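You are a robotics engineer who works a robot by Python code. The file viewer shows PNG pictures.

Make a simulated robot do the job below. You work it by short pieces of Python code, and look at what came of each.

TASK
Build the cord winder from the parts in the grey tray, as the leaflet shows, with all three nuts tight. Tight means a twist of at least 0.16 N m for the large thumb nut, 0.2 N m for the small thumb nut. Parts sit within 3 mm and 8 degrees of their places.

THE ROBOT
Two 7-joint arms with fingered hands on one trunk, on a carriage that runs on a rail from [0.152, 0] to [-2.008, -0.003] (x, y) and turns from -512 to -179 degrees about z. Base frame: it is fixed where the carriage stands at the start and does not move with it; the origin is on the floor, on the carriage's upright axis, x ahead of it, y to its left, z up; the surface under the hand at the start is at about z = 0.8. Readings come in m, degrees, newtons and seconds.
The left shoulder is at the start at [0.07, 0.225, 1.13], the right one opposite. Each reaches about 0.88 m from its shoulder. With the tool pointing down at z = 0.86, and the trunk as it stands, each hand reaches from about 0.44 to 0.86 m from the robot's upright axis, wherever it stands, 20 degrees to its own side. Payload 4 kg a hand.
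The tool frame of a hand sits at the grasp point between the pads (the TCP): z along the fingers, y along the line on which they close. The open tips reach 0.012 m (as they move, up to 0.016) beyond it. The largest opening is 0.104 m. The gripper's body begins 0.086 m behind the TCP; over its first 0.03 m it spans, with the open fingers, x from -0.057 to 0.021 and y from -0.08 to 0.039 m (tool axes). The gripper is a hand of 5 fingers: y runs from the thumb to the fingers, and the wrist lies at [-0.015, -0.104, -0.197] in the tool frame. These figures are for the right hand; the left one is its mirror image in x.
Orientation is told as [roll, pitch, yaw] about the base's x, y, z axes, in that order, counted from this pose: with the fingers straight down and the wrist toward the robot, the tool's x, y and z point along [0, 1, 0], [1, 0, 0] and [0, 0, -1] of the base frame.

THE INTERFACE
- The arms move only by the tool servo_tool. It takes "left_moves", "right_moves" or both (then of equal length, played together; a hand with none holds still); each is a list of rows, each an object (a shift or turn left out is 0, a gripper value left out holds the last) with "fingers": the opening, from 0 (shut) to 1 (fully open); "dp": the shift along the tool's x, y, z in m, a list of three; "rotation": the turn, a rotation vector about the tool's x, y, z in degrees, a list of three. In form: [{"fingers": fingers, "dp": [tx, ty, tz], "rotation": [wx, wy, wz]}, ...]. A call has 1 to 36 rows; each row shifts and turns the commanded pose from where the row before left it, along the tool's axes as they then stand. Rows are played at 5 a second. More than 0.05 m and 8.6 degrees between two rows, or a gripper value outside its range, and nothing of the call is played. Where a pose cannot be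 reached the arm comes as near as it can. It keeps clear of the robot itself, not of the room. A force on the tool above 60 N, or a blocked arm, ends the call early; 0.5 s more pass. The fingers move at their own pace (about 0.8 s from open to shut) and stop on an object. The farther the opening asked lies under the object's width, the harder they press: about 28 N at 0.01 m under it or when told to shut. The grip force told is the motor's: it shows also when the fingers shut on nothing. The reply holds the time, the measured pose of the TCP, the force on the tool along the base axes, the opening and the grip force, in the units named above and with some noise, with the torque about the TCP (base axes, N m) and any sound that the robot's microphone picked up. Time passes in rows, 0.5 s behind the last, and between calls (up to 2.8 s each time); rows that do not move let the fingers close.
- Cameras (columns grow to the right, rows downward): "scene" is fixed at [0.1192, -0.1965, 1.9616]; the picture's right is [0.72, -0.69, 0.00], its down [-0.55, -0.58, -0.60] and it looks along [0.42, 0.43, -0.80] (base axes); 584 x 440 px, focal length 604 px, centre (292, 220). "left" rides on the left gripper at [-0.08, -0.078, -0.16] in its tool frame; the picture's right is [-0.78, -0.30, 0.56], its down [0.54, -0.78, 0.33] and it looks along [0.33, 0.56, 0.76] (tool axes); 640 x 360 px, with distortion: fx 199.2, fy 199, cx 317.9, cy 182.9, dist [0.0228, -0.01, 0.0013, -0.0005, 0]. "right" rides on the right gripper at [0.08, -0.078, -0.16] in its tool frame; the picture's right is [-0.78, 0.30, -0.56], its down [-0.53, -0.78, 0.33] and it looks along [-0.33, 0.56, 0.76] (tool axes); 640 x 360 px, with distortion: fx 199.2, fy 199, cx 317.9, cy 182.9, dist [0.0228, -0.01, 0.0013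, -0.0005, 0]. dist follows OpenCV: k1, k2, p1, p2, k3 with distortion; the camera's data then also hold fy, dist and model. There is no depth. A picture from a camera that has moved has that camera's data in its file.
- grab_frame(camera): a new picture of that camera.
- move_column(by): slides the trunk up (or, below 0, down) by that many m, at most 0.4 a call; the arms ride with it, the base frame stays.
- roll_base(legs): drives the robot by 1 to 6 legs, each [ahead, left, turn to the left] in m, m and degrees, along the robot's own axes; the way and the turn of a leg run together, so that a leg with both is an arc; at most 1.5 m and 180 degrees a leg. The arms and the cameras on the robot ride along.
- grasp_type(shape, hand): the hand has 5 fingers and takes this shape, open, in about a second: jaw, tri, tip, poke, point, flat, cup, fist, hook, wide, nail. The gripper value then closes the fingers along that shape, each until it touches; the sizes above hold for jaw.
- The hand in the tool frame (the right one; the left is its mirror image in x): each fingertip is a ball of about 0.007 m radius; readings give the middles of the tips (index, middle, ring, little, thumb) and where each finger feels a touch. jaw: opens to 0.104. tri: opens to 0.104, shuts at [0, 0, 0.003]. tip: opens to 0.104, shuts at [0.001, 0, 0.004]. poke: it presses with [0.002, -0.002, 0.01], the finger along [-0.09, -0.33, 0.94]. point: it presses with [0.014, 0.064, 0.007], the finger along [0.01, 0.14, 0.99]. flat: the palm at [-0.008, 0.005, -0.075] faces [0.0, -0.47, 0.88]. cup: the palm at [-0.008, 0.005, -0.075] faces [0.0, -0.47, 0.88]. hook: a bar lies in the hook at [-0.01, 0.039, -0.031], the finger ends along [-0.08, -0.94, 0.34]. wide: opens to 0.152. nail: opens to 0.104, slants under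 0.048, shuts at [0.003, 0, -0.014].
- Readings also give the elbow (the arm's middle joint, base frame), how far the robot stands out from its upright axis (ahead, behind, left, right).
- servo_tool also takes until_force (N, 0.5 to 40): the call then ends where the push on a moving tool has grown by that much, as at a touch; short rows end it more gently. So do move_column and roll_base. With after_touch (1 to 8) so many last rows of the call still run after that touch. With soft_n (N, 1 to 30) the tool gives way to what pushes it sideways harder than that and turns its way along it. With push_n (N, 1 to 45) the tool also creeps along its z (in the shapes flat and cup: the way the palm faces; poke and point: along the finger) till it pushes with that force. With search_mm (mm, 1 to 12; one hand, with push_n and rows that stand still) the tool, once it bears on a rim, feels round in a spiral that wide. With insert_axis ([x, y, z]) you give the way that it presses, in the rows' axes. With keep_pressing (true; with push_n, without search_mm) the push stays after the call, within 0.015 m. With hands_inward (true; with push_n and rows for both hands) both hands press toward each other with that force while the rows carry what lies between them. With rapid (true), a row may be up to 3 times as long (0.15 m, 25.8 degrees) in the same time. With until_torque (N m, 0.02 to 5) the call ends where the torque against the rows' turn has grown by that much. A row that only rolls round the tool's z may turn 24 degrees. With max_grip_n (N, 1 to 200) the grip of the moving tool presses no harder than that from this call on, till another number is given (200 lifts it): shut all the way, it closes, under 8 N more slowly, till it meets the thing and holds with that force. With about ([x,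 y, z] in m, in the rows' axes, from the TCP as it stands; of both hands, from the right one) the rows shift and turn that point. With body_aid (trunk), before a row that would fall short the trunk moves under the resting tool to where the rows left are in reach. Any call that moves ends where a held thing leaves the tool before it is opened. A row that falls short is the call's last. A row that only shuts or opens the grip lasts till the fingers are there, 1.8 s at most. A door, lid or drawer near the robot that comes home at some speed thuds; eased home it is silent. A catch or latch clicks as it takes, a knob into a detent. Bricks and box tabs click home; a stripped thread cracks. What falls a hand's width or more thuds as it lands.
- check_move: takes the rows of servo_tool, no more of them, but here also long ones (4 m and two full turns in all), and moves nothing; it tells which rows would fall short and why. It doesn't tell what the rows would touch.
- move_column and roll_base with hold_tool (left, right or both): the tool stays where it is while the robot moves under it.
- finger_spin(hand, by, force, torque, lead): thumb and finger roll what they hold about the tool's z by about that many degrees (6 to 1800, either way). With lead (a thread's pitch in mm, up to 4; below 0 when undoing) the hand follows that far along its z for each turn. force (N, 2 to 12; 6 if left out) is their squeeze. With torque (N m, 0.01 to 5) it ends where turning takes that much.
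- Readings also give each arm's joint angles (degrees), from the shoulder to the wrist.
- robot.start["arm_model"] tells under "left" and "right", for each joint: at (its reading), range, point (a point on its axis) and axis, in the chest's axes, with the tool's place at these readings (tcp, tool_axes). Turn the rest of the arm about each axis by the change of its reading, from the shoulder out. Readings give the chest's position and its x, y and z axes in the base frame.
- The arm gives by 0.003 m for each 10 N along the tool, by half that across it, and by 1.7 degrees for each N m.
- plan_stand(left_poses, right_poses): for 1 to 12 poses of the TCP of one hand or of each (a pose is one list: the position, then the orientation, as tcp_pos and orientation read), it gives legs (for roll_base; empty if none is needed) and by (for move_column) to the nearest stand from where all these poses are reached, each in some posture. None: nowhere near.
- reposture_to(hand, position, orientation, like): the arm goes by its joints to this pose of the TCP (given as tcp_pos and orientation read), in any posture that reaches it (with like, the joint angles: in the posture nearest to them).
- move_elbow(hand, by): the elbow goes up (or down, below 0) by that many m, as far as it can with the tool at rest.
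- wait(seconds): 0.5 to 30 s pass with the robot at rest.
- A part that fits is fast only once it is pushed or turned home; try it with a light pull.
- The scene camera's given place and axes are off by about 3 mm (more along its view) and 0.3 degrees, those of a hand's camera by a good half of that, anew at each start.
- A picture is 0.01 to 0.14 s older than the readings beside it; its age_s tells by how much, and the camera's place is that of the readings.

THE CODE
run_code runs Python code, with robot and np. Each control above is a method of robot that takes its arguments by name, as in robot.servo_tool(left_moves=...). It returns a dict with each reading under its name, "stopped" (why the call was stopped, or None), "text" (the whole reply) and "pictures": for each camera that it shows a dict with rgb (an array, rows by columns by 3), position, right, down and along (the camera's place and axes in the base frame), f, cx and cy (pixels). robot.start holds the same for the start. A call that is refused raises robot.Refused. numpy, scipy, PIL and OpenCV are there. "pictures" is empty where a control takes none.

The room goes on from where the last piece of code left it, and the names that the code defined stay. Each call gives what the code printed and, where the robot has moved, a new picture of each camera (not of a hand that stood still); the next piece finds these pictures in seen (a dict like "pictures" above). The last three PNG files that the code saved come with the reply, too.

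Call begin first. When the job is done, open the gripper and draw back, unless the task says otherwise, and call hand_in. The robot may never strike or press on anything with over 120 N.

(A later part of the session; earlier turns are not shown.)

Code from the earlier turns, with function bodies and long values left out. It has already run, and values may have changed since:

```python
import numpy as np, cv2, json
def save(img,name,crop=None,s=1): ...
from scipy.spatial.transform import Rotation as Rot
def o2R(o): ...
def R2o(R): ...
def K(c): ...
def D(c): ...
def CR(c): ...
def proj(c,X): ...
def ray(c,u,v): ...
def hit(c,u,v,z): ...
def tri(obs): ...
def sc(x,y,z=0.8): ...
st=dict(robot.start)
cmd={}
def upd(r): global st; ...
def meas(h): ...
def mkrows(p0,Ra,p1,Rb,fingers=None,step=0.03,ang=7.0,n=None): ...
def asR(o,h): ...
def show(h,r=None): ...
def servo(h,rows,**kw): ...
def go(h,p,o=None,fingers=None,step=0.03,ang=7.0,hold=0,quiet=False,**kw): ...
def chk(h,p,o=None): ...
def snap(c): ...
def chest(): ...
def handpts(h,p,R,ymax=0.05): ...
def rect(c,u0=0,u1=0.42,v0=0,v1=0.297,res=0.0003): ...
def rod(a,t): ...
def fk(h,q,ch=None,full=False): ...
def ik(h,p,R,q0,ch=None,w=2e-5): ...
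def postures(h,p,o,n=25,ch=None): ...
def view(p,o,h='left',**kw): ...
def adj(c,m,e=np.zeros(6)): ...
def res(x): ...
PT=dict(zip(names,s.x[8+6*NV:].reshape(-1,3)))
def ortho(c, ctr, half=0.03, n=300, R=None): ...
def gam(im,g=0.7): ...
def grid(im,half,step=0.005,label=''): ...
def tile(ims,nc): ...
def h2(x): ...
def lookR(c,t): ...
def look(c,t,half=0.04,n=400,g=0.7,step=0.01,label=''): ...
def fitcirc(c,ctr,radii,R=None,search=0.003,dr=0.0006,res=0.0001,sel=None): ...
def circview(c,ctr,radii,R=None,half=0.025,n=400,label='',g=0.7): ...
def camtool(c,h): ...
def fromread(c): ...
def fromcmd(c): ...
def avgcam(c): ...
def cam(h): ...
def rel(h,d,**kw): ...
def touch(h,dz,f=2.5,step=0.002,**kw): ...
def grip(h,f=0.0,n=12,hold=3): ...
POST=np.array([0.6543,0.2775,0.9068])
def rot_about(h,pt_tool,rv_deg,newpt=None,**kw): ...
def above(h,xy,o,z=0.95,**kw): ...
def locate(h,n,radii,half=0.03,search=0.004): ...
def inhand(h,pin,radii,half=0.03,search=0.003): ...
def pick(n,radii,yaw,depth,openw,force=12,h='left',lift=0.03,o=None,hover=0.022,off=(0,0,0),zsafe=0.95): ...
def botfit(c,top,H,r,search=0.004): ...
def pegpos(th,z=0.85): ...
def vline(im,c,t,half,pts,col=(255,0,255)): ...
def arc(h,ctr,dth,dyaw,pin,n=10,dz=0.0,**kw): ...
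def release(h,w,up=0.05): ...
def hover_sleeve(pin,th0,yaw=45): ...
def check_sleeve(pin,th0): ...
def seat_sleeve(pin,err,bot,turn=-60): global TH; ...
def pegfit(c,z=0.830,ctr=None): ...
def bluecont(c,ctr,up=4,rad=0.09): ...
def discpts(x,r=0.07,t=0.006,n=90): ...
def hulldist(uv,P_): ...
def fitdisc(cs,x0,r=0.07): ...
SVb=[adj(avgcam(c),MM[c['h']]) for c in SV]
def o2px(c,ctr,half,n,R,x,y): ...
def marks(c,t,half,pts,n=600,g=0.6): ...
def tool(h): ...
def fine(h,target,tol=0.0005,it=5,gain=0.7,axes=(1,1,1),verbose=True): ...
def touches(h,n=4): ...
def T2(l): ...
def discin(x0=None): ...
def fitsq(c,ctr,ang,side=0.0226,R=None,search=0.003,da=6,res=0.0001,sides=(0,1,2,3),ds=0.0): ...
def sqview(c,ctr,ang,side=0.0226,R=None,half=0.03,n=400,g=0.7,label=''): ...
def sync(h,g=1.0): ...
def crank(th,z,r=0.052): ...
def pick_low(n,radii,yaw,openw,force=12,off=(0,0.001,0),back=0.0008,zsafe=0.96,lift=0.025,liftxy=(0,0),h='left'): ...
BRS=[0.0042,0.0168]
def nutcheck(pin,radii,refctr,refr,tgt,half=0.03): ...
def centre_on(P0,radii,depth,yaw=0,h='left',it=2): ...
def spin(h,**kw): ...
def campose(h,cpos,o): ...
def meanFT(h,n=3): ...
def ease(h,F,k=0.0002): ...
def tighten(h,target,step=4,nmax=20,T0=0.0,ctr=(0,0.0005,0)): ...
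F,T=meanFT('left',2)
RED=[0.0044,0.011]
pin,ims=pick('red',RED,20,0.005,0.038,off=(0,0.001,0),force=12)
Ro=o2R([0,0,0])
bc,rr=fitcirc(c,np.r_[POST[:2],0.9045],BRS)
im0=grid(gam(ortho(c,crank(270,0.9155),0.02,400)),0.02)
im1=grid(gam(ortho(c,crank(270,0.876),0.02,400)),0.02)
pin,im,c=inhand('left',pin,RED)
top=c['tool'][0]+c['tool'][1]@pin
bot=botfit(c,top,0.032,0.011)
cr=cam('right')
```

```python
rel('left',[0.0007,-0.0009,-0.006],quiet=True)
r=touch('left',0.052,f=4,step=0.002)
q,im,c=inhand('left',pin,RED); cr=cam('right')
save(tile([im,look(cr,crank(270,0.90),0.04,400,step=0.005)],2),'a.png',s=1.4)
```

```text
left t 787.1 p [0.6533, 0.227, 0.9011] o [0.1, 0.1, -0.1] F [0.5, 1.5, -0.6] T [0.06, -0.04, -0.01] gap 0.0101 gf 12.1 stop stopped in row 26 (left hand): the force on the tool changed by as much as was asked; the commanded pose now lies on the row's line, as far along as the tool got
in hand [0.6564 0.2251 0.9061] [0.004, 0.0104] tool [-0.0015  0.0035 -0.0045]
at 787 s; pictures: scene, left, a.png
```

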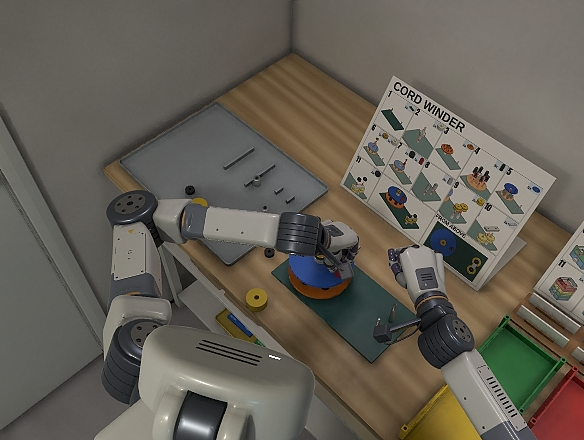

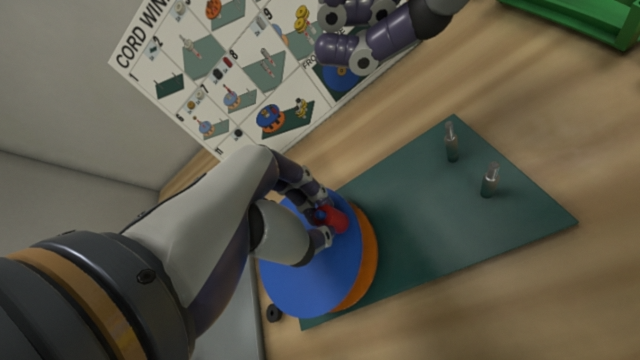

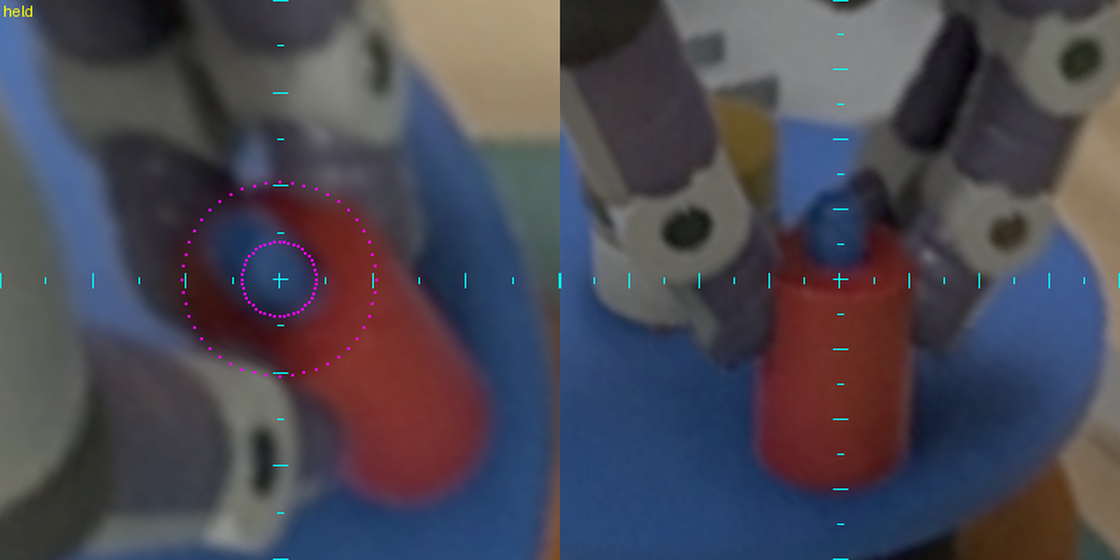

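```python
release('left',0.036,0.06); sync('left',0.7)
imr=look(cam('right'),crank(270,0.90),0.04,400,step=0.005)
upd(robot.grasp_type(shape='tip',hand='left'))
PT['cap'],e=tri([(SVb[1],h2(661),h2(427)),(SVb[2],h2(773),h2(304)),(SVb[3],h2(884),h2(157)),(SVb[4],h2(1101),h2(274)),(SVb[8],h2(849),h2(177))]); print(PT['cap'],e)
above('left',[0.74,0.46],[0,0,45],z=0.965,fingers=0.28)
go('left',[0.75,0.50,0.875],[0,0,45],hold=3); CC=[cam('left')]
go('left',[0.745,0.46,0.87],[0,0,45],hold=3); CC.append(cam('left'))
go('left',np.r_[PT['cap'][:2],0.85],[0,0,45],hold=3); CC.append(cam('left'))
save(tile([imr]+[look(c,PT['cap'],0.02,400,step=0.005,g=0.5) for c in CC]+[grid(gam(ortho(c,PT['cap']+[0,0,0.006],0.02,400),0.5),0.02) for c in CC[:2]],3),'a.png')
```

```text
sync [-0.8 -0.3  0.2]
[0.7576 0.3884 0.8093] [[-0.3, -0.5], [0.1, 0.0], [0.0, 0.1], [0.5, 0.4], [-0.1, 0.1]]
left t 795.1 p [0.7506, 0.5004, 0.8743] o [0.1, 0.0, 45.0] F [0.4, 0.2, 0.7] T [0.0, -0.01, 0.01] gap 0.0292 gf 0.1 stop None
left t 796.2 p [0.7437, 0.46, 0.8692] o [0.1, 0.0, 45.0] F [-1.5, -0.1, -0.7] T [0.01, -0.01, 0.02] gap 0.0292 gf 0.0 stop None
left t 797.5 p [0.7581, 0.3896, 0.8507] o [0.2, 0.0, 45.0] F [-0.5, 0.0, 0.0] T [-0.02, -0.01, -0.02] gap 0.0292 gf 0.0 stop None
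at 798 s; pictures: scene, left, a.png
```

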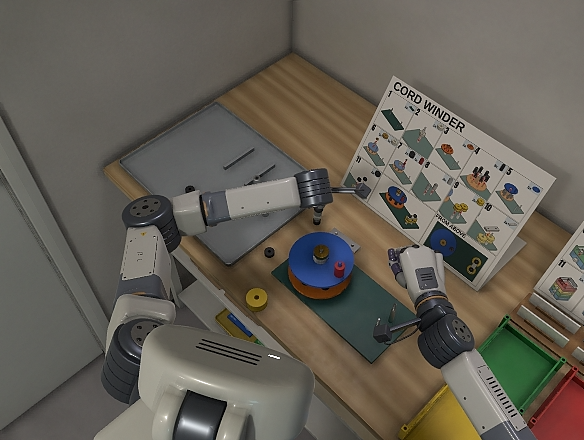

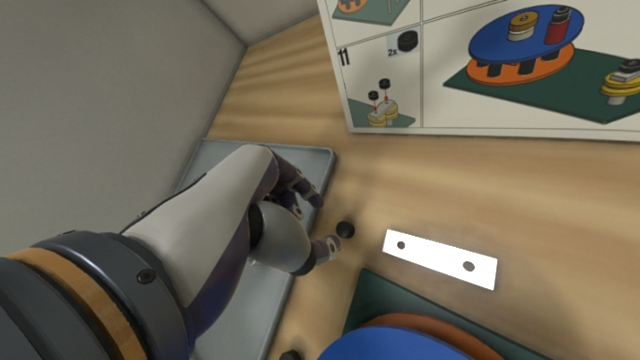

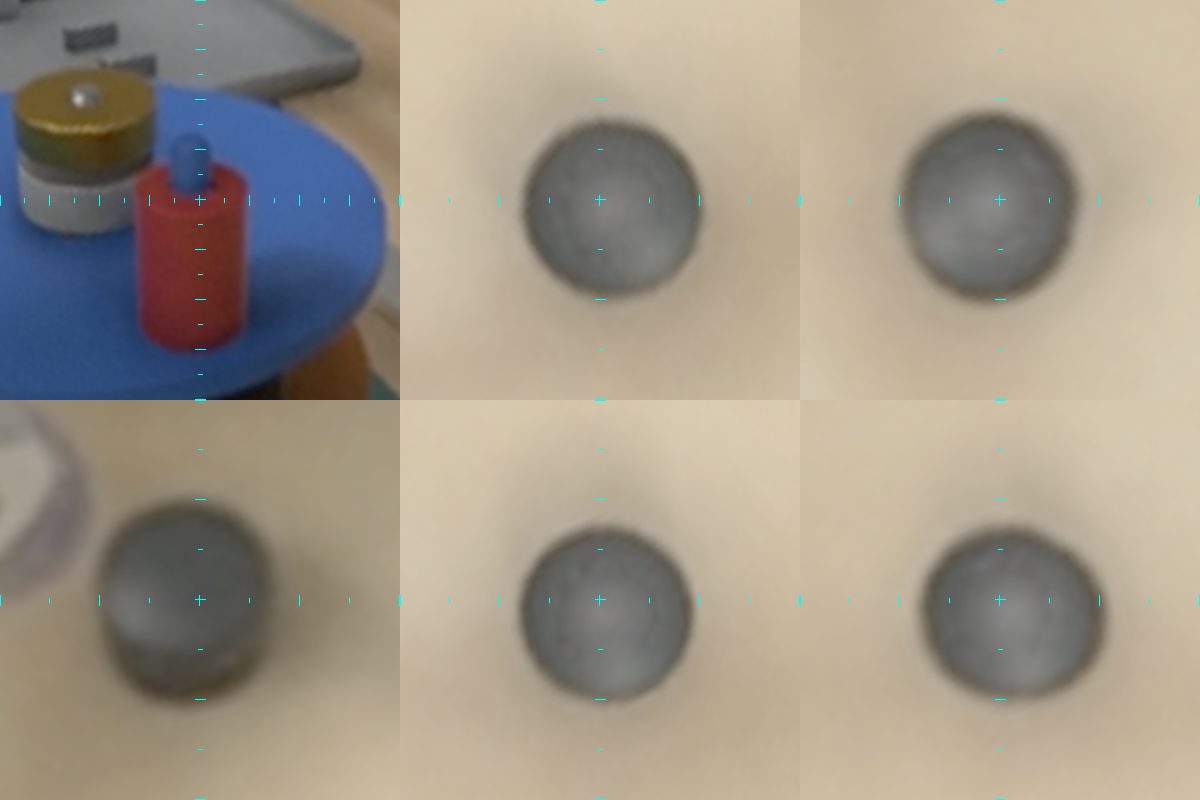

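```python
def capfit(c,P0):
    p_,rr=fitcirc(c,np.array(P0),[0.0088],search=0.004,dr=0.0003,sel=lambda t:np.abs((t-np.degrees(np.arctan2(*(c['position']-P0)[1::-1]))+180)%360-180)>70); return p_
CT=np.array([0.7563,0.3878,0.812])
for c in CC: print(capfit(c,CT))
sync('left',0.7)
go('left',CT+[0,0,0.016],[0,0,45],step=0.008,hold=3,quiet=True)
c=cam('left'); p_=capfit(c,CT); e=p_-c['tool'][0]; print(p_,(e*1000).round(1)); im0=circview(c,p_,[0.0088])
rel('left',[0.7*e[0],0.7*e[1],-0.004],quiet=True)
r=touch('left',0.018,f=2.5,step=0.002); print(r.get('left_touch'))
c=cam('left'); p_=capfit(c,CT); print(p_,((p_-c['tool'][0])@c['tool'][1]*1000).round(1)); im1=circview(c,p_,[0.0088])
rel('left',[0,0,0.0008],quiet=True)
grip('left',0.0,6); m=touches('left',3)
c=cam('left'); save(tile([im0,im1,circview(c,p_,[0.0088])],3),'a.png')
```

```text
[0.7561 0.3878 0.812 ]
[0.7564 0.3883 0.812 ]
[0.756  0.3895 0.812 ]
sync [0.9 1.1 0.4]
[0.7551 0.3891 0.812 ] [ -1.1   2.6 -16.4]
left t 801.7 p [0.7557, 0.3877, 0.8122] o [0.1, 0.0, 45.0] F [-1.3, 0.2, 0.2] T [0.03, 0.01, -0.02] gap 0.0296 gf 0.1 stop stopped in row 8 (left hand): the force on the tool changed by as much as was asked; the commanded pose now lies on the row's line, as far along as the tool got
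None
[0.756 0.39  0.812] [1.1 1.5 1.3]
left t 803.9 p [0.7549, 0.3875, 0.8121] o [0.1, 0.0, 45.0] F [0.7, -0.4, -0.8] T [-0.02, -0.03, 0.0] gap 0.0162 gf 3.2 stop None
[[0.0003, 0.0147, 0.0042], [0.0092, -0.0037, -0.0536], [0.0246, -0.0059, -0.0618], [0.0358, -0.0071, -0.0681], [0.001, -0.0137, 0.0027]] [('left_touch', [[-0.0008, 0.01, 0.0047], None, None, None, [0.0001, -0.0083, 0.0033]])]
touch {0: [-0.6, 10.0, 4.4], 4: [-0.7, -7.8, 3.2]} tips [[0.3, 14.7, 4.2], [9.6, -4.0, -53.6], [1.0, -13.7, 2.7]]
at 805 s; pictures: scene, left, a.png
```

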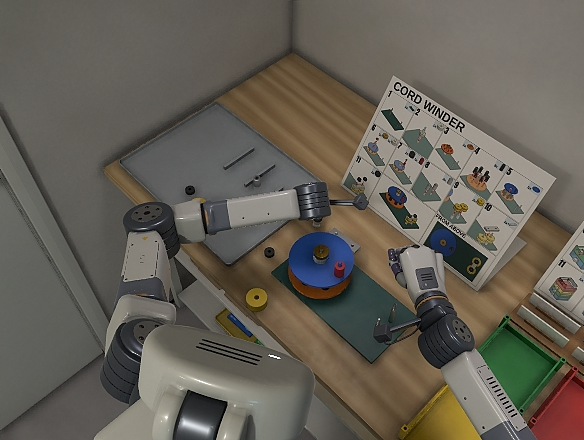

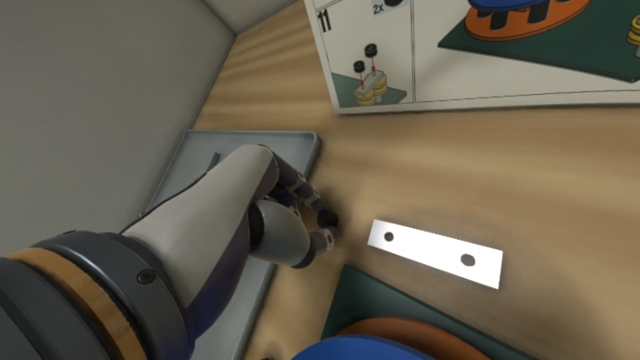

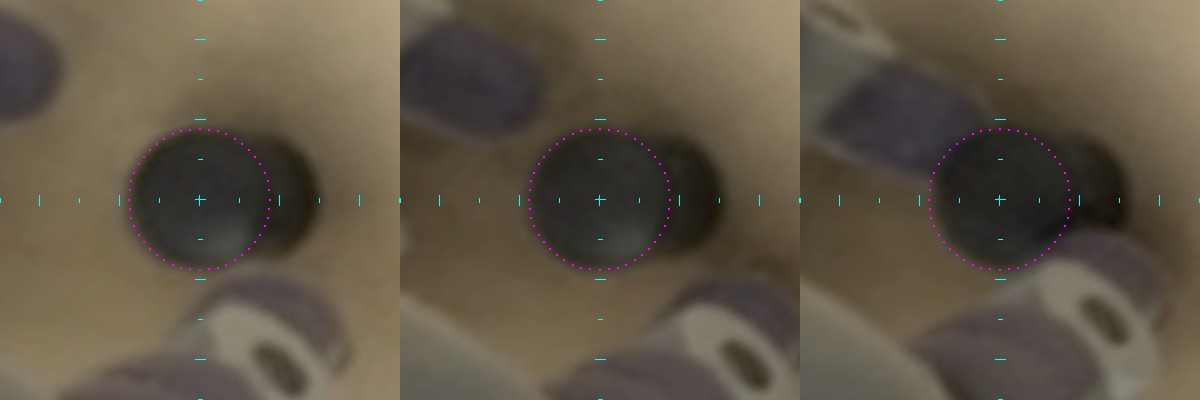

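```python
grip('left',0.0,10); rel('left',[0,0,0.02],step=0.005,hold=2); m=touches('left',2)
pin=np.array([-0.0006,0.0011,-0.002])
Ro=o2R([0,0,0]); PINXY=np.array([0.6556,0.2245])
above('left',[0.70,0.33],[0,0,10],z=0.96); sync('left',0.6)
go('left',np.r_[PINXY-(Ro@pin)[:2],0.96],Ro,quiet=True)
rel('left',[0,0,-0.022],step=0.008,hold=3); m=touches('left',2)
c=cam('left'); cr=cam('right'); tp,tR=c['tool']; top=tp+tR@pin; p_=capfit(c,top); bot=botfit(c,p_,0.013,0.0086); print(top,p_,bot)
rc,rr=fitcirc(c,np.r_[PINXY,0.906],[0.011],search=0.004,dr=0.0003); rb=botfit(c,np.r_[PINXY,0.906],0.030,0.011); print('red',rc,rb)
save(tile([circview(c,p_,[0.0088],half=0.04,n=600),look(cr,crank(270,0.92),0.03,600,step=0.005)],2),'a.png')
```

```text
left t 806.3 p [0.755, 0.3875, 0.8123] o [0.1, 0.0, 45.0] F [0.8, 0.1, 0.2] T [0.01, 0.0, 0.01] gap 0.0145 gf 4.4 stop None
[[-0.0016, 0.0152, 0.0036], [0.008, -0.0031, -0.0553], [0.0247, -0.0066, -0.0622], [0.0358, -0.0071, -0.0681], [0.001, -0.0137, 0.0027]] [('left_touch', [[-0.001, 0.01, 0.0041], None, None, None, [0.0, -0.0083, 0.0036]])]
left t 807.6 p [0.7547, 0.3892, 0.8336] o [0.1, 0.0, 45.0] F [0.1, 0.4, 0.4] T [-0.01, 0.01, -0.01] gap 0.0145 gf 4.1 stop None
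touch {0: [-1.3, 9.8, 3.6], 4: [0.0, -7.6, 2.9]} tips [[-1.6, 15.2, 3.6], [8.0, -3.1, -55.3], [1.0, -13.7, 2.7]]
sync [-1.2  0.5 -0.5]
left t 814.9 p [0.6539, 0.2254, 0.9375] o [0.0, 0.0, 0.0] F [0.3, 0.0, 0.0] T [0.01, 0.03, 0.04] gap 0.0152 gf 4.8 stop None
touch {0: [-2.4, 9.4, 3.8], 4: [-1.0, -8.1, 2.8]} tips [[-1.1, 14.7, 3.3], [7.9, -3.0, -55.9], [1.0, -13.7, 2.7]]
[0.6548 0.2256 0.9398] [0.6539 0.2243 0.9398] [0.6549 0.2254 0.9268]
red [0.6546 0.2239 0.906 ] [0.6545 0.2244 0.876 ]
at 816 s; pictures: scene, left, a.png
```

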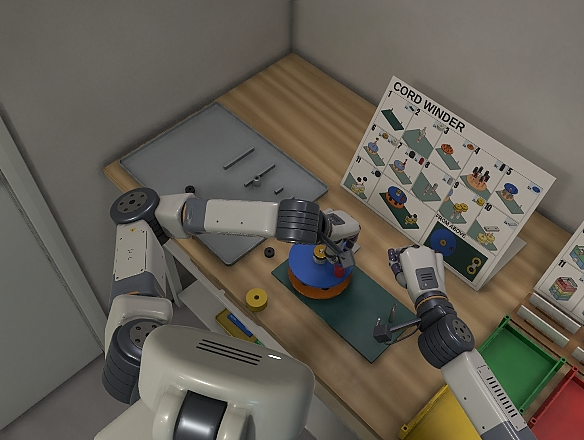

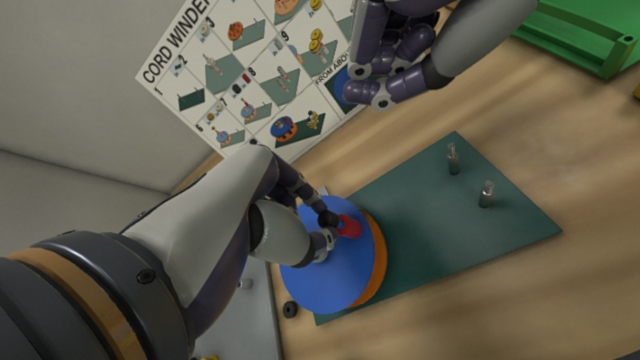

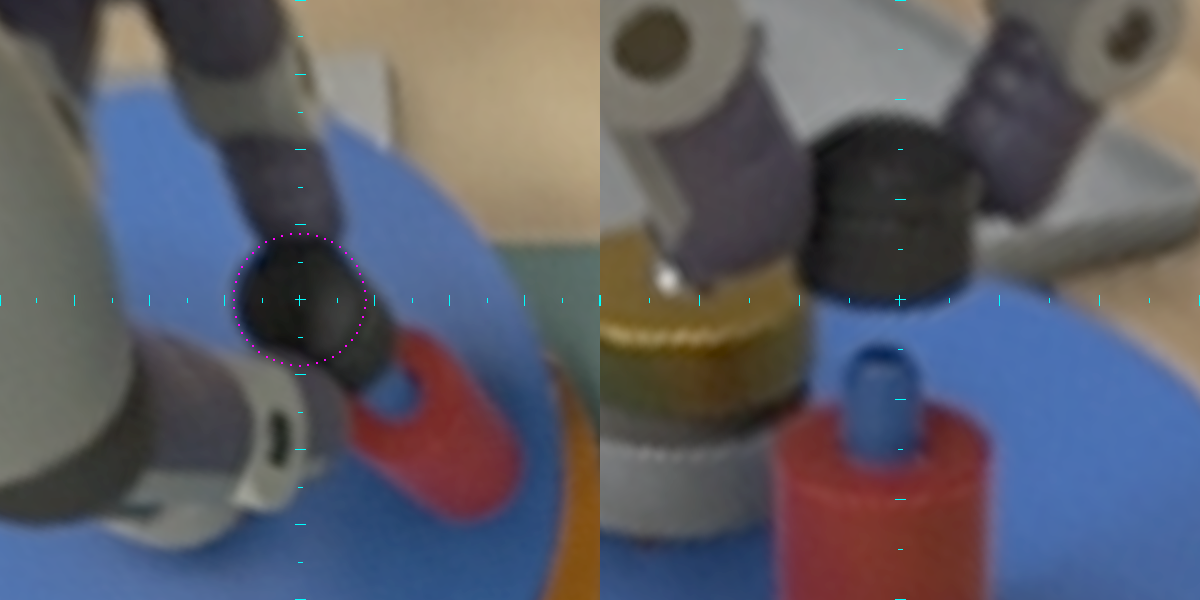

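```python
import inspect
show('left'); show('right')
print(cmd)
```

```text
left t 815.9 p [0.654, 0.2254, 0.9376] o [0.0, 0.0, 0.0] F [1.5, 0.3, 0.1] T [0.01, 0.01, 0.0] gap 0.0139 gf 4.4 stop None
right t 815.9 p [0.7203, 0.128, 0.9648] o [0.0, -45.1, 54.2] F [0.1, -0.4, 0.0] T [-0.04, 0.01, 0.01] gap 0.0 gf 0.0 stop None
{'left': (array([0.6545, 0.2251, 0.938 ]), array([[ 0.,  1.,  0.],
       [ 1.,  0.,  0.],
       [ 0.,  0., -1.]])), 'right': (array([0.72 , 0.13 , 0.965]), array([[-0.8192,  0.4056,  0.4056],
       [ 0.5736,  0.5792,  0.5792],
       [-0.    ,  0.7071, -0.7071]]))}
at 816 s; pictures: none, as the robot has not moved
```

```python
rel('left',[-0.0006,-0.0007,-0.006],step=0.003,until_force=2.5,hold=2)
cr=cam('right'); cl=cam('left')
T=np.array([0.6546,0.2242,0.915])
a=look(cr,T,0.035,500,step=0.005); b=look(cl,T,0.035,500,step=0.005)
save(tile([a,b],2),'a.png')
```

```text
left t 817.1 p [0.6547, 0.2244, 0.9326] o [0.0, 0.0, 0.0] F [-0.4, 1.6, 1.1] T [0.0, -0.01, -0.01] gap 0.0139 gf 4.6 stop None
at 817 s; pictures: scene, left, a.png
```

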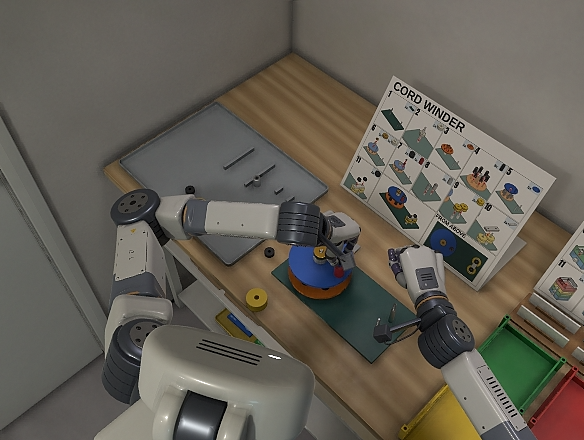

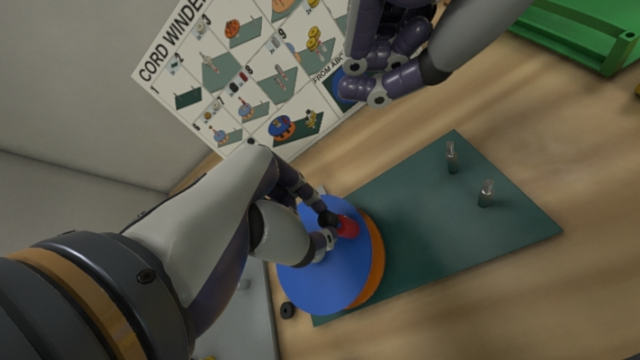

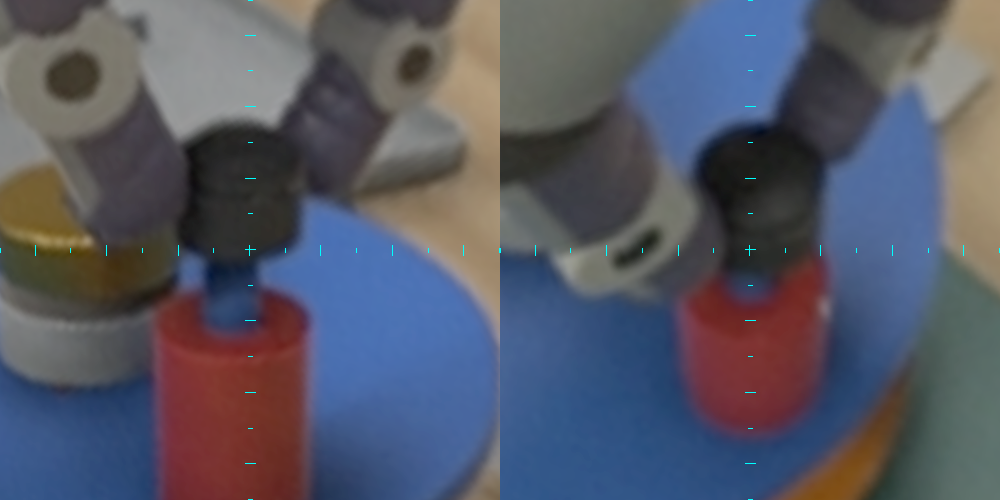

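```python
rel('left',[-0.0009,0.0007,0],hold=2,quiet=True)
r=touch('left',0.008,f=3,step=0.0015)
print([l for l in r['text'].split('\n') if 'sound' in l or 'touch' in l])
cr=cam('right'); cl=cam('left')
a=look(cr,T,0.035,500,step=0.005); b=look(cl,T,0.035,500,step=0.005)
save(tile([a,b],2),'a.png')
```

```text
left t 819.3 p [0.653, 0.2253, 0.9251] o [0.0, 0.0, 0.0] F [-0.6, -0.5, 0.1] T [-0.01, -0.06, -0.02] gap 0.0139 gf 4.7 stop None
['left_touch: [[-0.0017, 0.0088, 0.0035], -, -, -, [-0.0016, -0.0083, 0.003]]']
at 819 s; pictures: scene, left, a.png
```

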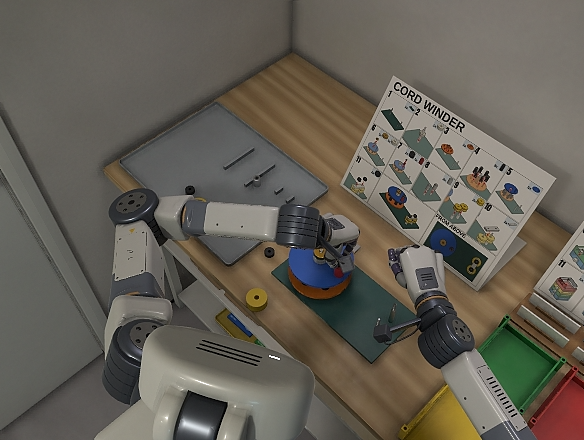

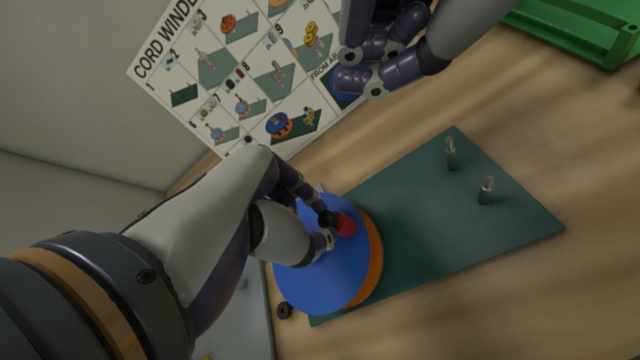

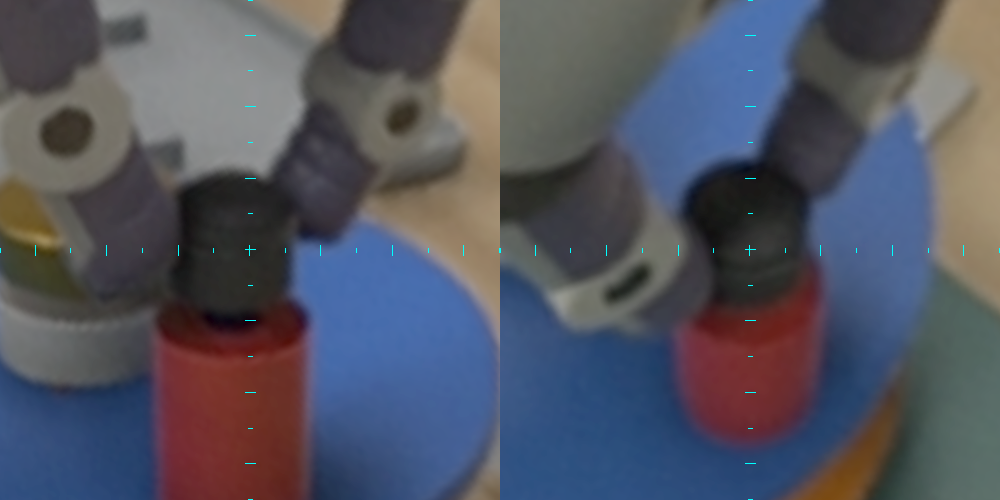

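```python
r=touch('left',0.007,f=3,step=0.001)
print([l for l in r['text'].split('\n') if 'sound' in l or 'touch' in l])
cr=cam('right'); cl=cam('left')
a=look(cr,T,0.035,500,step=0.005); b=look(cl,T,0.035,500,step=0.005)
save(tile([a,b],2),'a.png'); print(meanFT('left',3))
```

```text
left t 821.1 p [0.6527, 0.2251, 0.9191] o [0.0, -0.1, 0.0] F [0.2, -0.1, 1.6] T [-0.04, 0.04, 0.0] gap 0.014 gf 4.0 stop None
['left_touch: [[-0.0028, 0.0093, 0.0045], -, -, -, [-0.0009, -0.0081, 0.0025]]']
(array([0.1333, 0.2333, 1.6   ]), array([ 0.02  , -0.0167,  0.0233]))
at 824 s; pictures: scene, left, a.png
```

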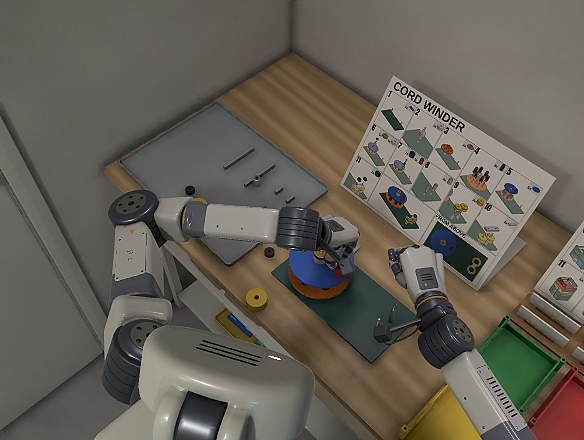

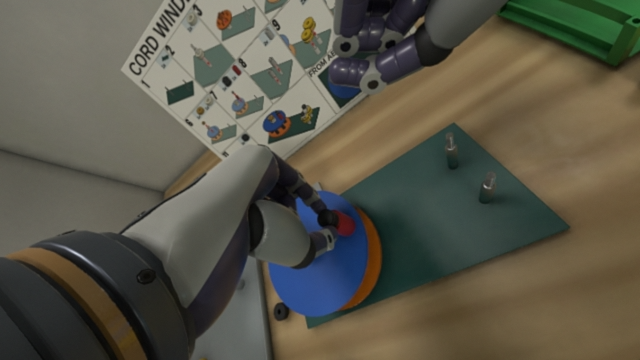

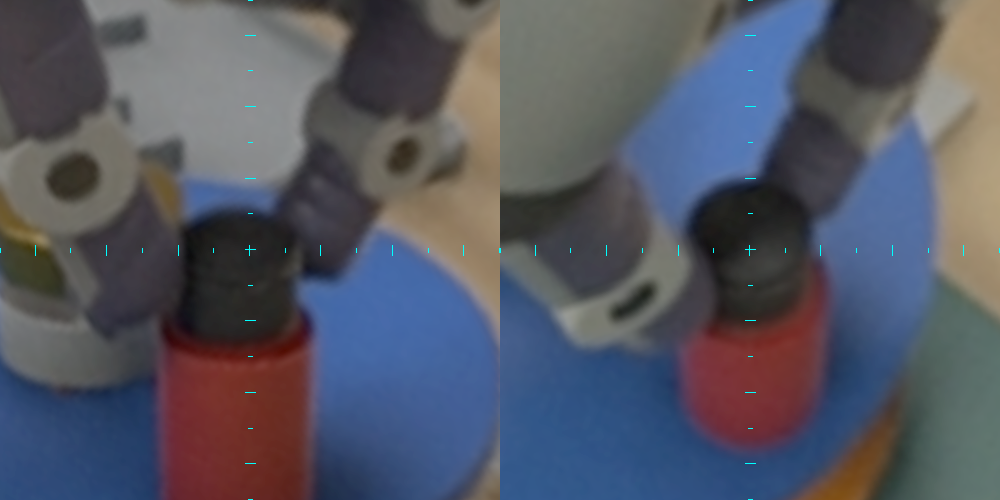

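```python
r=touch('left',0.001,f=3,step=0.001)
r=release('left',0.035,up=0.035)
print([l for l in r['text'].split('\n') if 'sound' in l or 'touch' in l])
r=upd(robot.grasp_type(shape='poke',hand='left')); print(r['text'])
cr=cam('right'); cl=cam('left')
a=look(cr,T,0.035,500,step=0.005); b=look(cl,T,0.035,500,step=0.005)
save(tile([a,b],2),'a.png')
```

```text
left t 823.9 p [0.6526, 0.226, 0.9176] o [0.0, -0.1, 0.0] F [0.1, 0.1, 1.9] T [-0.03, 0.0, 0.02] gap 0.0162 gf 4.3 stop None
[]
time_s: 828.2
left_tcp_pos: [0.6522, 0.2251, 0.9518]
left_orientation: [0.0, -0.1, 0.0]
left_ft_force: [0.6, 0.2, 0.1]
left_ft_torque: [-0.02, 0.01, -0.02]
left_finger_gap: 0.0
left_finger_force: 0.2
left_shape: poke
left_fingertips: [[-0.0011, 0.0068, 0.005], [0.0085, -0.0037, -0.0418], [0.0253, -0.0068, -0.049], [0.0384, -0.0083, -0.0551], [-0.0102, 0.0014, -0.0389]]
left_joint angles: [63.6, 57.4, -53.3, 125.5, 53.9, -90.4, 57.5]
left_elbow: [0.3911, 0.5041, 1.0478]
right_tcp_pos: [0.7203, 0.128, 0.9649]
right_orientation: [0.0, -45.1, 54.2]
right_ft_force: [0.1, -0.1, -0.3]
right_ft_torque: [0.0, 0.01, 0.02]
right_finger_gap: 0.0
right_finger_force: 0.1
right_shape: fist
right_fingertips: [[0.0047, -0.0056, -0.0576], [-0.0102, -0.0071, -0.0582], [-0.0247, -0.0102, -0.0636], [-0.037, -0.0098, -0.0662], [0.0202, 0.018, -0.0191]]
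right_joint angles: [65.7, 25.1, -76.2, 102.7, -162.2, 24.4, -128.5]
right_elbow: [0.5008, -0.3549, 0.9923]
trunk travel left (down, up): [-0.618, 0.322]
robot x, y, heading: [0.1384, 0.0023, 0.1]
stands out: [0.614, 2.369, 0.579, 0.418]
chest position: [0.1407, 0.0004, 1.1224]
chest axes: [[1.0, -0.0042, 0.0001], [0.0042, 1.0, 0.0], [-0.0001, 0.0, 1.0]]
at 828 s; pictures: scene, left, a.png
```

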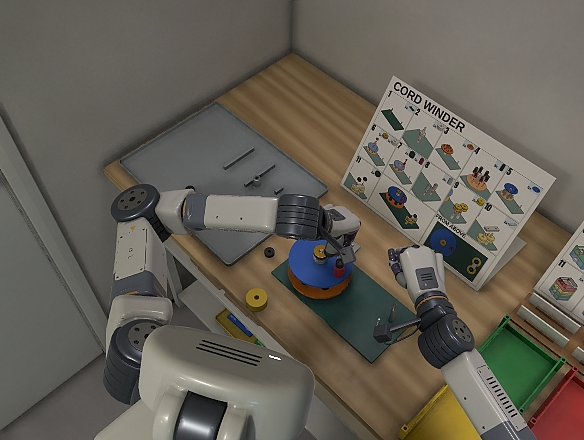

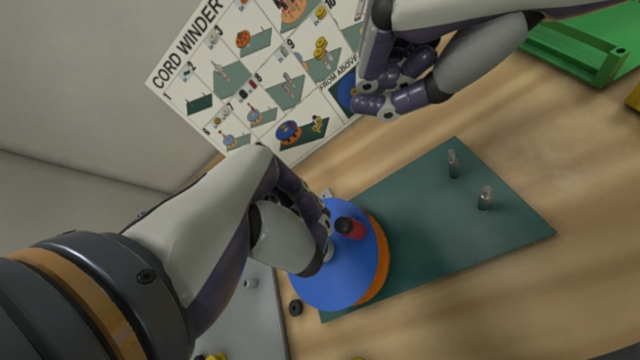

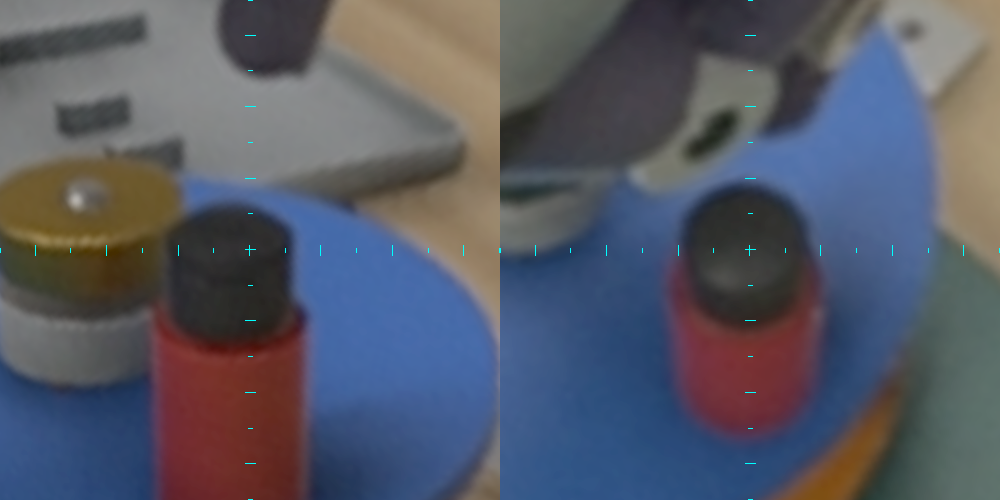

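```python
cl=cam('left'); pc,rr=fitcirc(cl,[0.654,0.2245,0.918],[0.0088],search=0.003); print(pc,rr,cl['tool'][0])
tipc=np.array(st['left_fingertips'][0]); e=pc-(cl['tool'][0]+cl['tool'][1]@tipc); print(e)
rel('left',[e[0],e[1],-0.012],step=0.006,hold=2)
r=touch('left',0.016,f=3,step=0.002); print([l for l in r['text'].split('\n') if 'sound' in l or 'touch' in l])
cr=cam('right'); a=look(cr,T,0.035,500,step=0.005)
save(a,'a.png')
```

```text
[0.6544 0.2251 0.918 ] [0.0086] [0.6524 0.2253 0.9519]
[-0.0048  0.0009 -0.0289]
left t 829.4 p [0.6493, 0.2269, 0.9386] o [-0.1, -0.1, 0.0] F [0.5, 0.3, 0.3] T [0.01, -0.02, -0.01] gap 0.0 gf 0.1 stop None
left t 831.3 p [0.6493, 0.2267, 0.9316] o [-0.1, -0.1, 0.0] F [1.0, -0.8, 1.7] T [-0.04, 0.02, 0.02] gap 0.0 gf 0.0 stop stopped in row 7 (left hand): the force on the tool changed by as much as was asked; the commanded pose now lies on the row's line, as far along as the tool got
['left_touch: [[-0.0044, 0.004, 0.0114], -, -, -, -]']
at 831 s; pictures: scene, left, a.png
```

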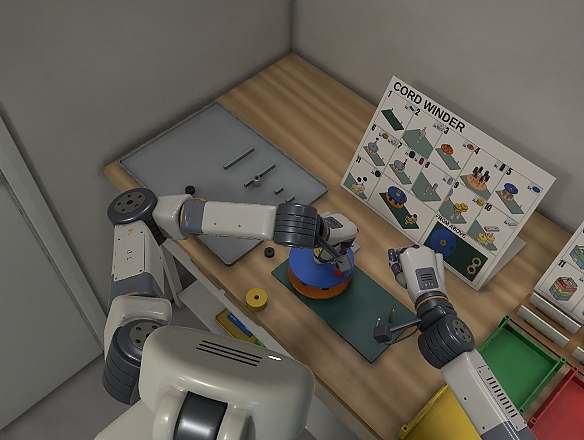

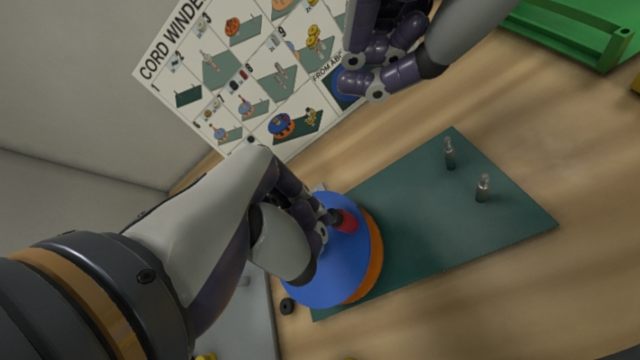

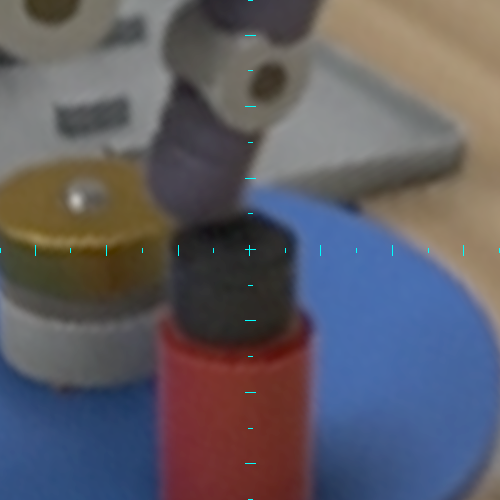

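```python
print(st['left_fingertips'], st['left_finger_gap'])
rel('left',[0,0,0.004],hold=3)
print(st['left_fingertips'], st['left_finger_gap'])
cr=cam('right'); cl=cam('left'); a=look(cr,T,0.035,500,step=0.005); b=look(cl,T,0.035,500,step=0.005)
save(tile([a,b],2),'a.png')
```

```text
[[-0.0018, -0.0002, 0.0029], [0.0084, -0.0038, -0.0473], [0.0248, -0.0072, -0.0552], [0.0381, -0.0081, -0.0611], [-0.006, -0.003, -0.0405]] 0.0
left t 832.2 p [0.6489, 0.2265, 0.935] o [0.0, 0.0, 0.0] F [0.0, 0.6, -1.2] T [0.05, -0.01, -0.01] gap 0.0 gf 0.0 stop None
[[-0.0023, 0.001, 0.0026], [0.0084, -0.0038, -0.0473], [0.0248, -0.0072, -0.0552], [0.0381, -0.0081, -0.0611], [-0.006, -0.003, -0.0405]] 0.0
at 832 s; pictures: scene, left, a.png
```

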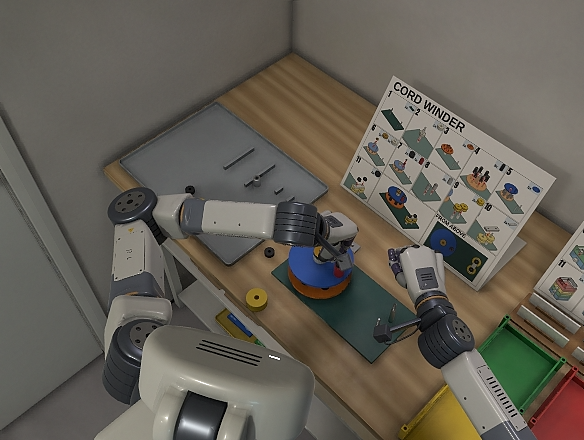

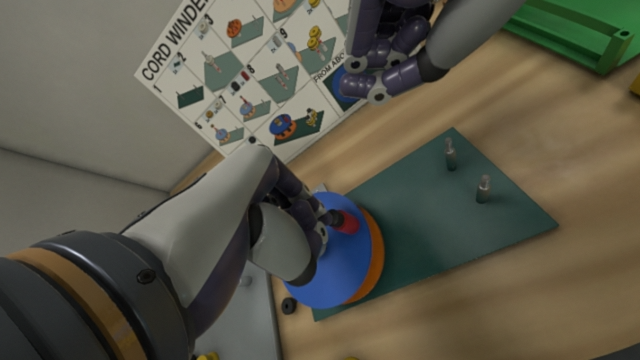

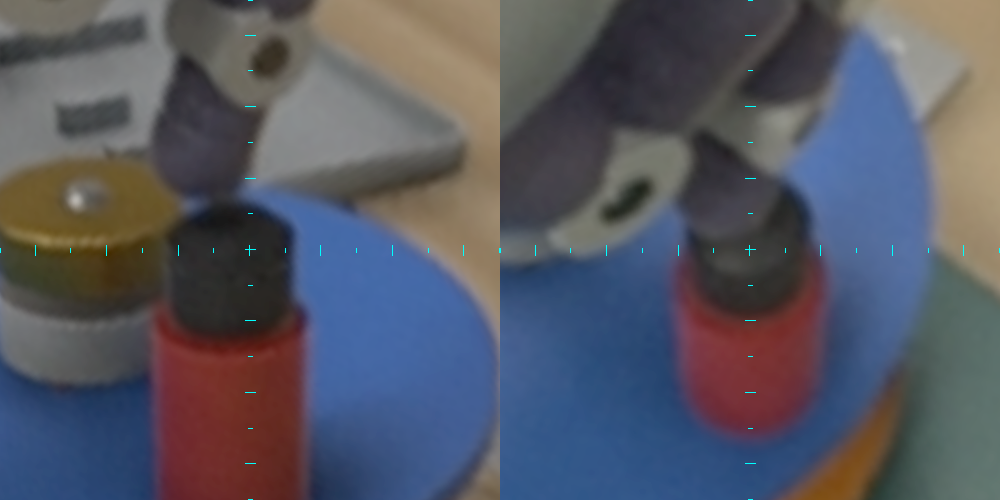

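```python
rel('left',[0.0043,0.0006,0],hold=2,quiet=True)
r=touch('left',0.008,f=3,step=0.002); print([l for l in r['text'].split('\n') if 'sound' in l or 'touch' in l])
for i in range(7):
    r=rel('left',[0,0,-0.001],hold=3); print(r['left_fingertips'][0],[l for l in r['text'].split('\n') if 'sound' in l or 'touch' in l or 'click' in l])
    if r['left_ft_force'][2]>12: break
cr=cam('right'); a=look(cr,T,0.035,500,step=0.005)
save(a,'a.png')
```

```text
left t 834.2 p [0.6524, 0.2277, 0.9317] o [0.0, -0.1, 0.0] F [-0.7, -0.6, 1.0] T [-0.01, -0.02, 0.0] gap 0.0 gf 0.0 stop stopped in row 4 (left hand): the force on the tool changed by as much as was asked; the commanded pose now lies on the row's line, as far along as the tool got
['left_touch: [[-0.0053, 0.0028, 0.0112], -, -, -, -]']
left t 835.5 p [0.6523, 0.2279, 0.9325] o [-0.1, -0.1, 0.0] F [0.0, -0.7, 3.0] T [-0.02, -0.02, 0.03] gap 0.0 gf 0.1 stop None
[-0.0016, 0.0004, 0.0034] ['left_touch: [[-0.004, 0.0042, 0.0111], -, -, -, -]']
left t 836.8 p [0.6531, 0.2264, 0.9317] o [-0.1, -0.1, 0.0] F [-1.0, -1.7, 5.1] T [-0.04, -0.04, -0.01] gap 0.0 gf 0.1 stop None
[-0.002, 0.0009, 0.0032] ['left_touch: [[-0.005, 0.0037, 0.0116], -, -, -, -]']
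left t 838.1 p [0.6518, 0.2266, 0.931] o [-0.2, -0.3, -0.1] F [1.2, 0.5, 4.3] T [-0.07, -0.01, 0.01] gap 0.0 gf 0.0 stop None
[-0.0024, -0.0008, 0.0015] ['left_touch: [[-0.0043, 0.0008, 0.0101], -, -, -, -]']
left t 839.5 p [0.6509, 0.2274, 0.9292] o [-0.1, -0.1, 0.0] F [-0.1, -0.1, 2.3] T [0.0, 0.04, 0.01] gap 0.0 gf 0.0 stop None
[-0.0045, -0.0064, 0.0015] ['left_touch: [[-0.0071, -0.004, 0.0082], -, -, -, -]']
left t 840.4 p [0.6527, 0.2257, 0.9286] o [-0.1, -0.1, 0.0] F [0.2, -0.1, 3.9] T [0.0, 0.0, 0.01] gap 0.0 gf 0.0 stop None
[-0.0044, -0.0071, 0.0004] ['left_touch: [[-0.0071, -0.0061, 0.0081], -, -, -, -]']
left t 841.5 p [0.6519, 0.2272, 0.9292] o [-0.1, -0.1, 0.0] F [0.6, -0.1, 3.4] T [-0.02, 0.03, 0.0] gap 0.0 gf 0.1 stop None
[-0.0047, -0.0083, -0.0007] ['left_touch: [[-0.0072, -0.0069, 0.0064], -, -, -, -]']
left t 842.7 p [0.6526, 0.2273, 0.9274] o [-0.1, -0.2, 0.0] F [0.8, 0.6, 5.1] T [-0.05, 0.03, 0.02] gap 0.0 gf 0.0 stop None
[-0.0038, -0.0086, -0.0015] ['left_touch: [[-0.0074, -0.0078, 0.007], -, -, -, -]']
at 843 s; pictures: scene, left, a.png
```

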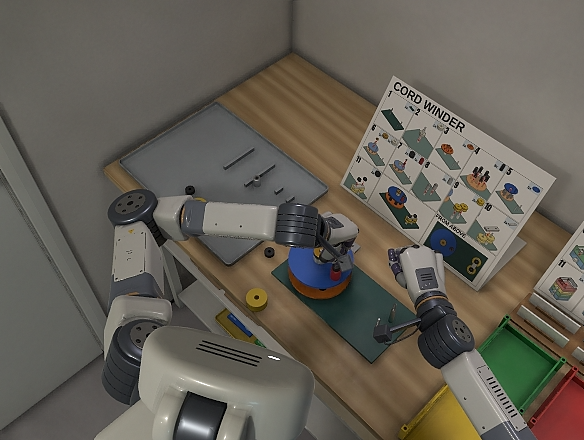

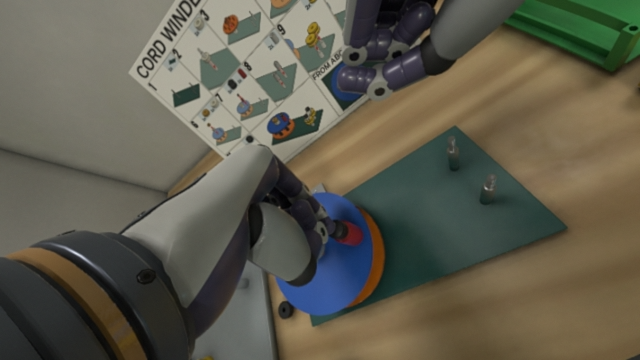

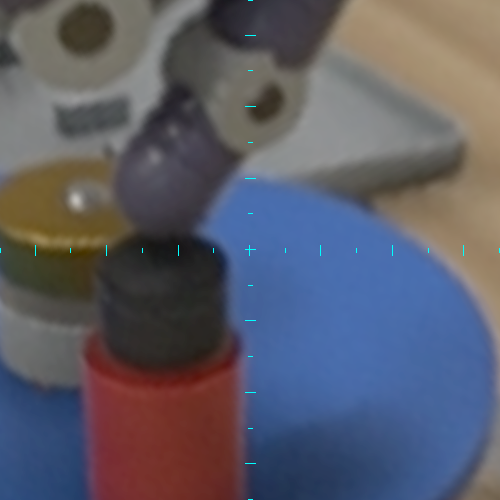

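```python
rel('left',[0,0,0.025],step=0.008,hold=4)
print(st['left_fingertips'])
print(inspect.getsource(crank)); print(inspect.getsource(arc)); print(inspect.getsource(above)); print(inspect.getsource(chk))
cr=cam('right'); cl=cam('left')
pc,rr=fitcirc(cl,[0.645,0.2255,0.919],[0.0086],search=0.005); print(pc,rr, np.degrees(np.arctan2(pc[1]-POST[1],pc[0]-POST[0]))%360)
T2=np.array([pc[0],pc[1],0.91])
a=look(cr,T2,0.025,500,step=0.005); b=circview(cl,pc,rr,half=0.03)
save(tile([a,b],2),'a.png')
```

```text
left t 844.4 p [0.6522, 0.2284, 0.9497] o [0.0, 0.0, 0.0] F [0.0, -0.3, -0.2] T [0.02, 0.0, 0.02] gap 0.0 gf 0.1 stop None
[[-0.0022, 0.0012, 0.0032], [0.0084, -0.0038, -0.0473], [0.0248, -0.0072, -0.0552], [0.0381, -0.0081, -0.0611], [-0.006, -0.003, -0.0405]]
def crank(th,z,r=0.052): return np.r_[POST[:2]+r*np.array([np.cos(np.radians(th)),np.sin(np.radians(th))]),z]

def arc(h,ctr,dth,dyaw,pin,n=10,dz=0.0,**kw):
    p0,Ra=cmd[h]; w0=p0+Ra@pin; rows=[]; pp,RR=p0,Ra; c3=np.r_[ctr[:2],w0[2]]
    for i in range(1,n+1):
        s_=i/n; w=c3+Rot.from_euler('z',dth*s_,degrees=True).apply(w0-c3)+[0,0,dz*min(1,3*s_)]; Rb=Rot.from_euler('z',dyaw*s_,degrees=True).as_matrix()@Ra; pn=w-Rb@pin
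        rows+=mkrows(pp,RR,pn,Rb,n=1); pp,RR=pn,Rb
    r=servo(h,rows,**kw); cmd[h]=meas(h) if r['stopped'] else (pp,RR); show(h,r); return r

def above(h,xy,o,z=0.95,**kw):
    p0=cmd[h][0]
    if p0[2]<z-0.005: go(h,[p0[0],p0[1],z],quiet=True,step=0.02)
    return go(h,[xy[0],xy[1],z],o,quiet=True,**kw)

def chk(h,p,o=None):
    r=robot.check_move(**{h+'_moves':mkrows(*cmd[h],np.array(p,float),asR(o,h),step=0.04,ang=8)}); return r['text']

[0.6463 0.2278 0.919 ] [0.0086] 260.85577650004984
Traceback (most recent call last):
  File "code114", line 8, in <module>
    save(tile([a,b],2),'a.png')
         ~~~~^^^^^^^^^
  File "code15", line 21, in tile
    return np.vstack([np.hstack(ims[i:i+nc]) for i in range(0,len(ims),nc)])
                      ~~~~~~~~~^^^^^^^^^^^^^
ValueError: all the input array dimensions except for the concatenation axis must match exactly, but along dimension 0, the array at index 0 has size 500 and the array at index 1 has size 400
at 844 s; pictures: scene, left
```

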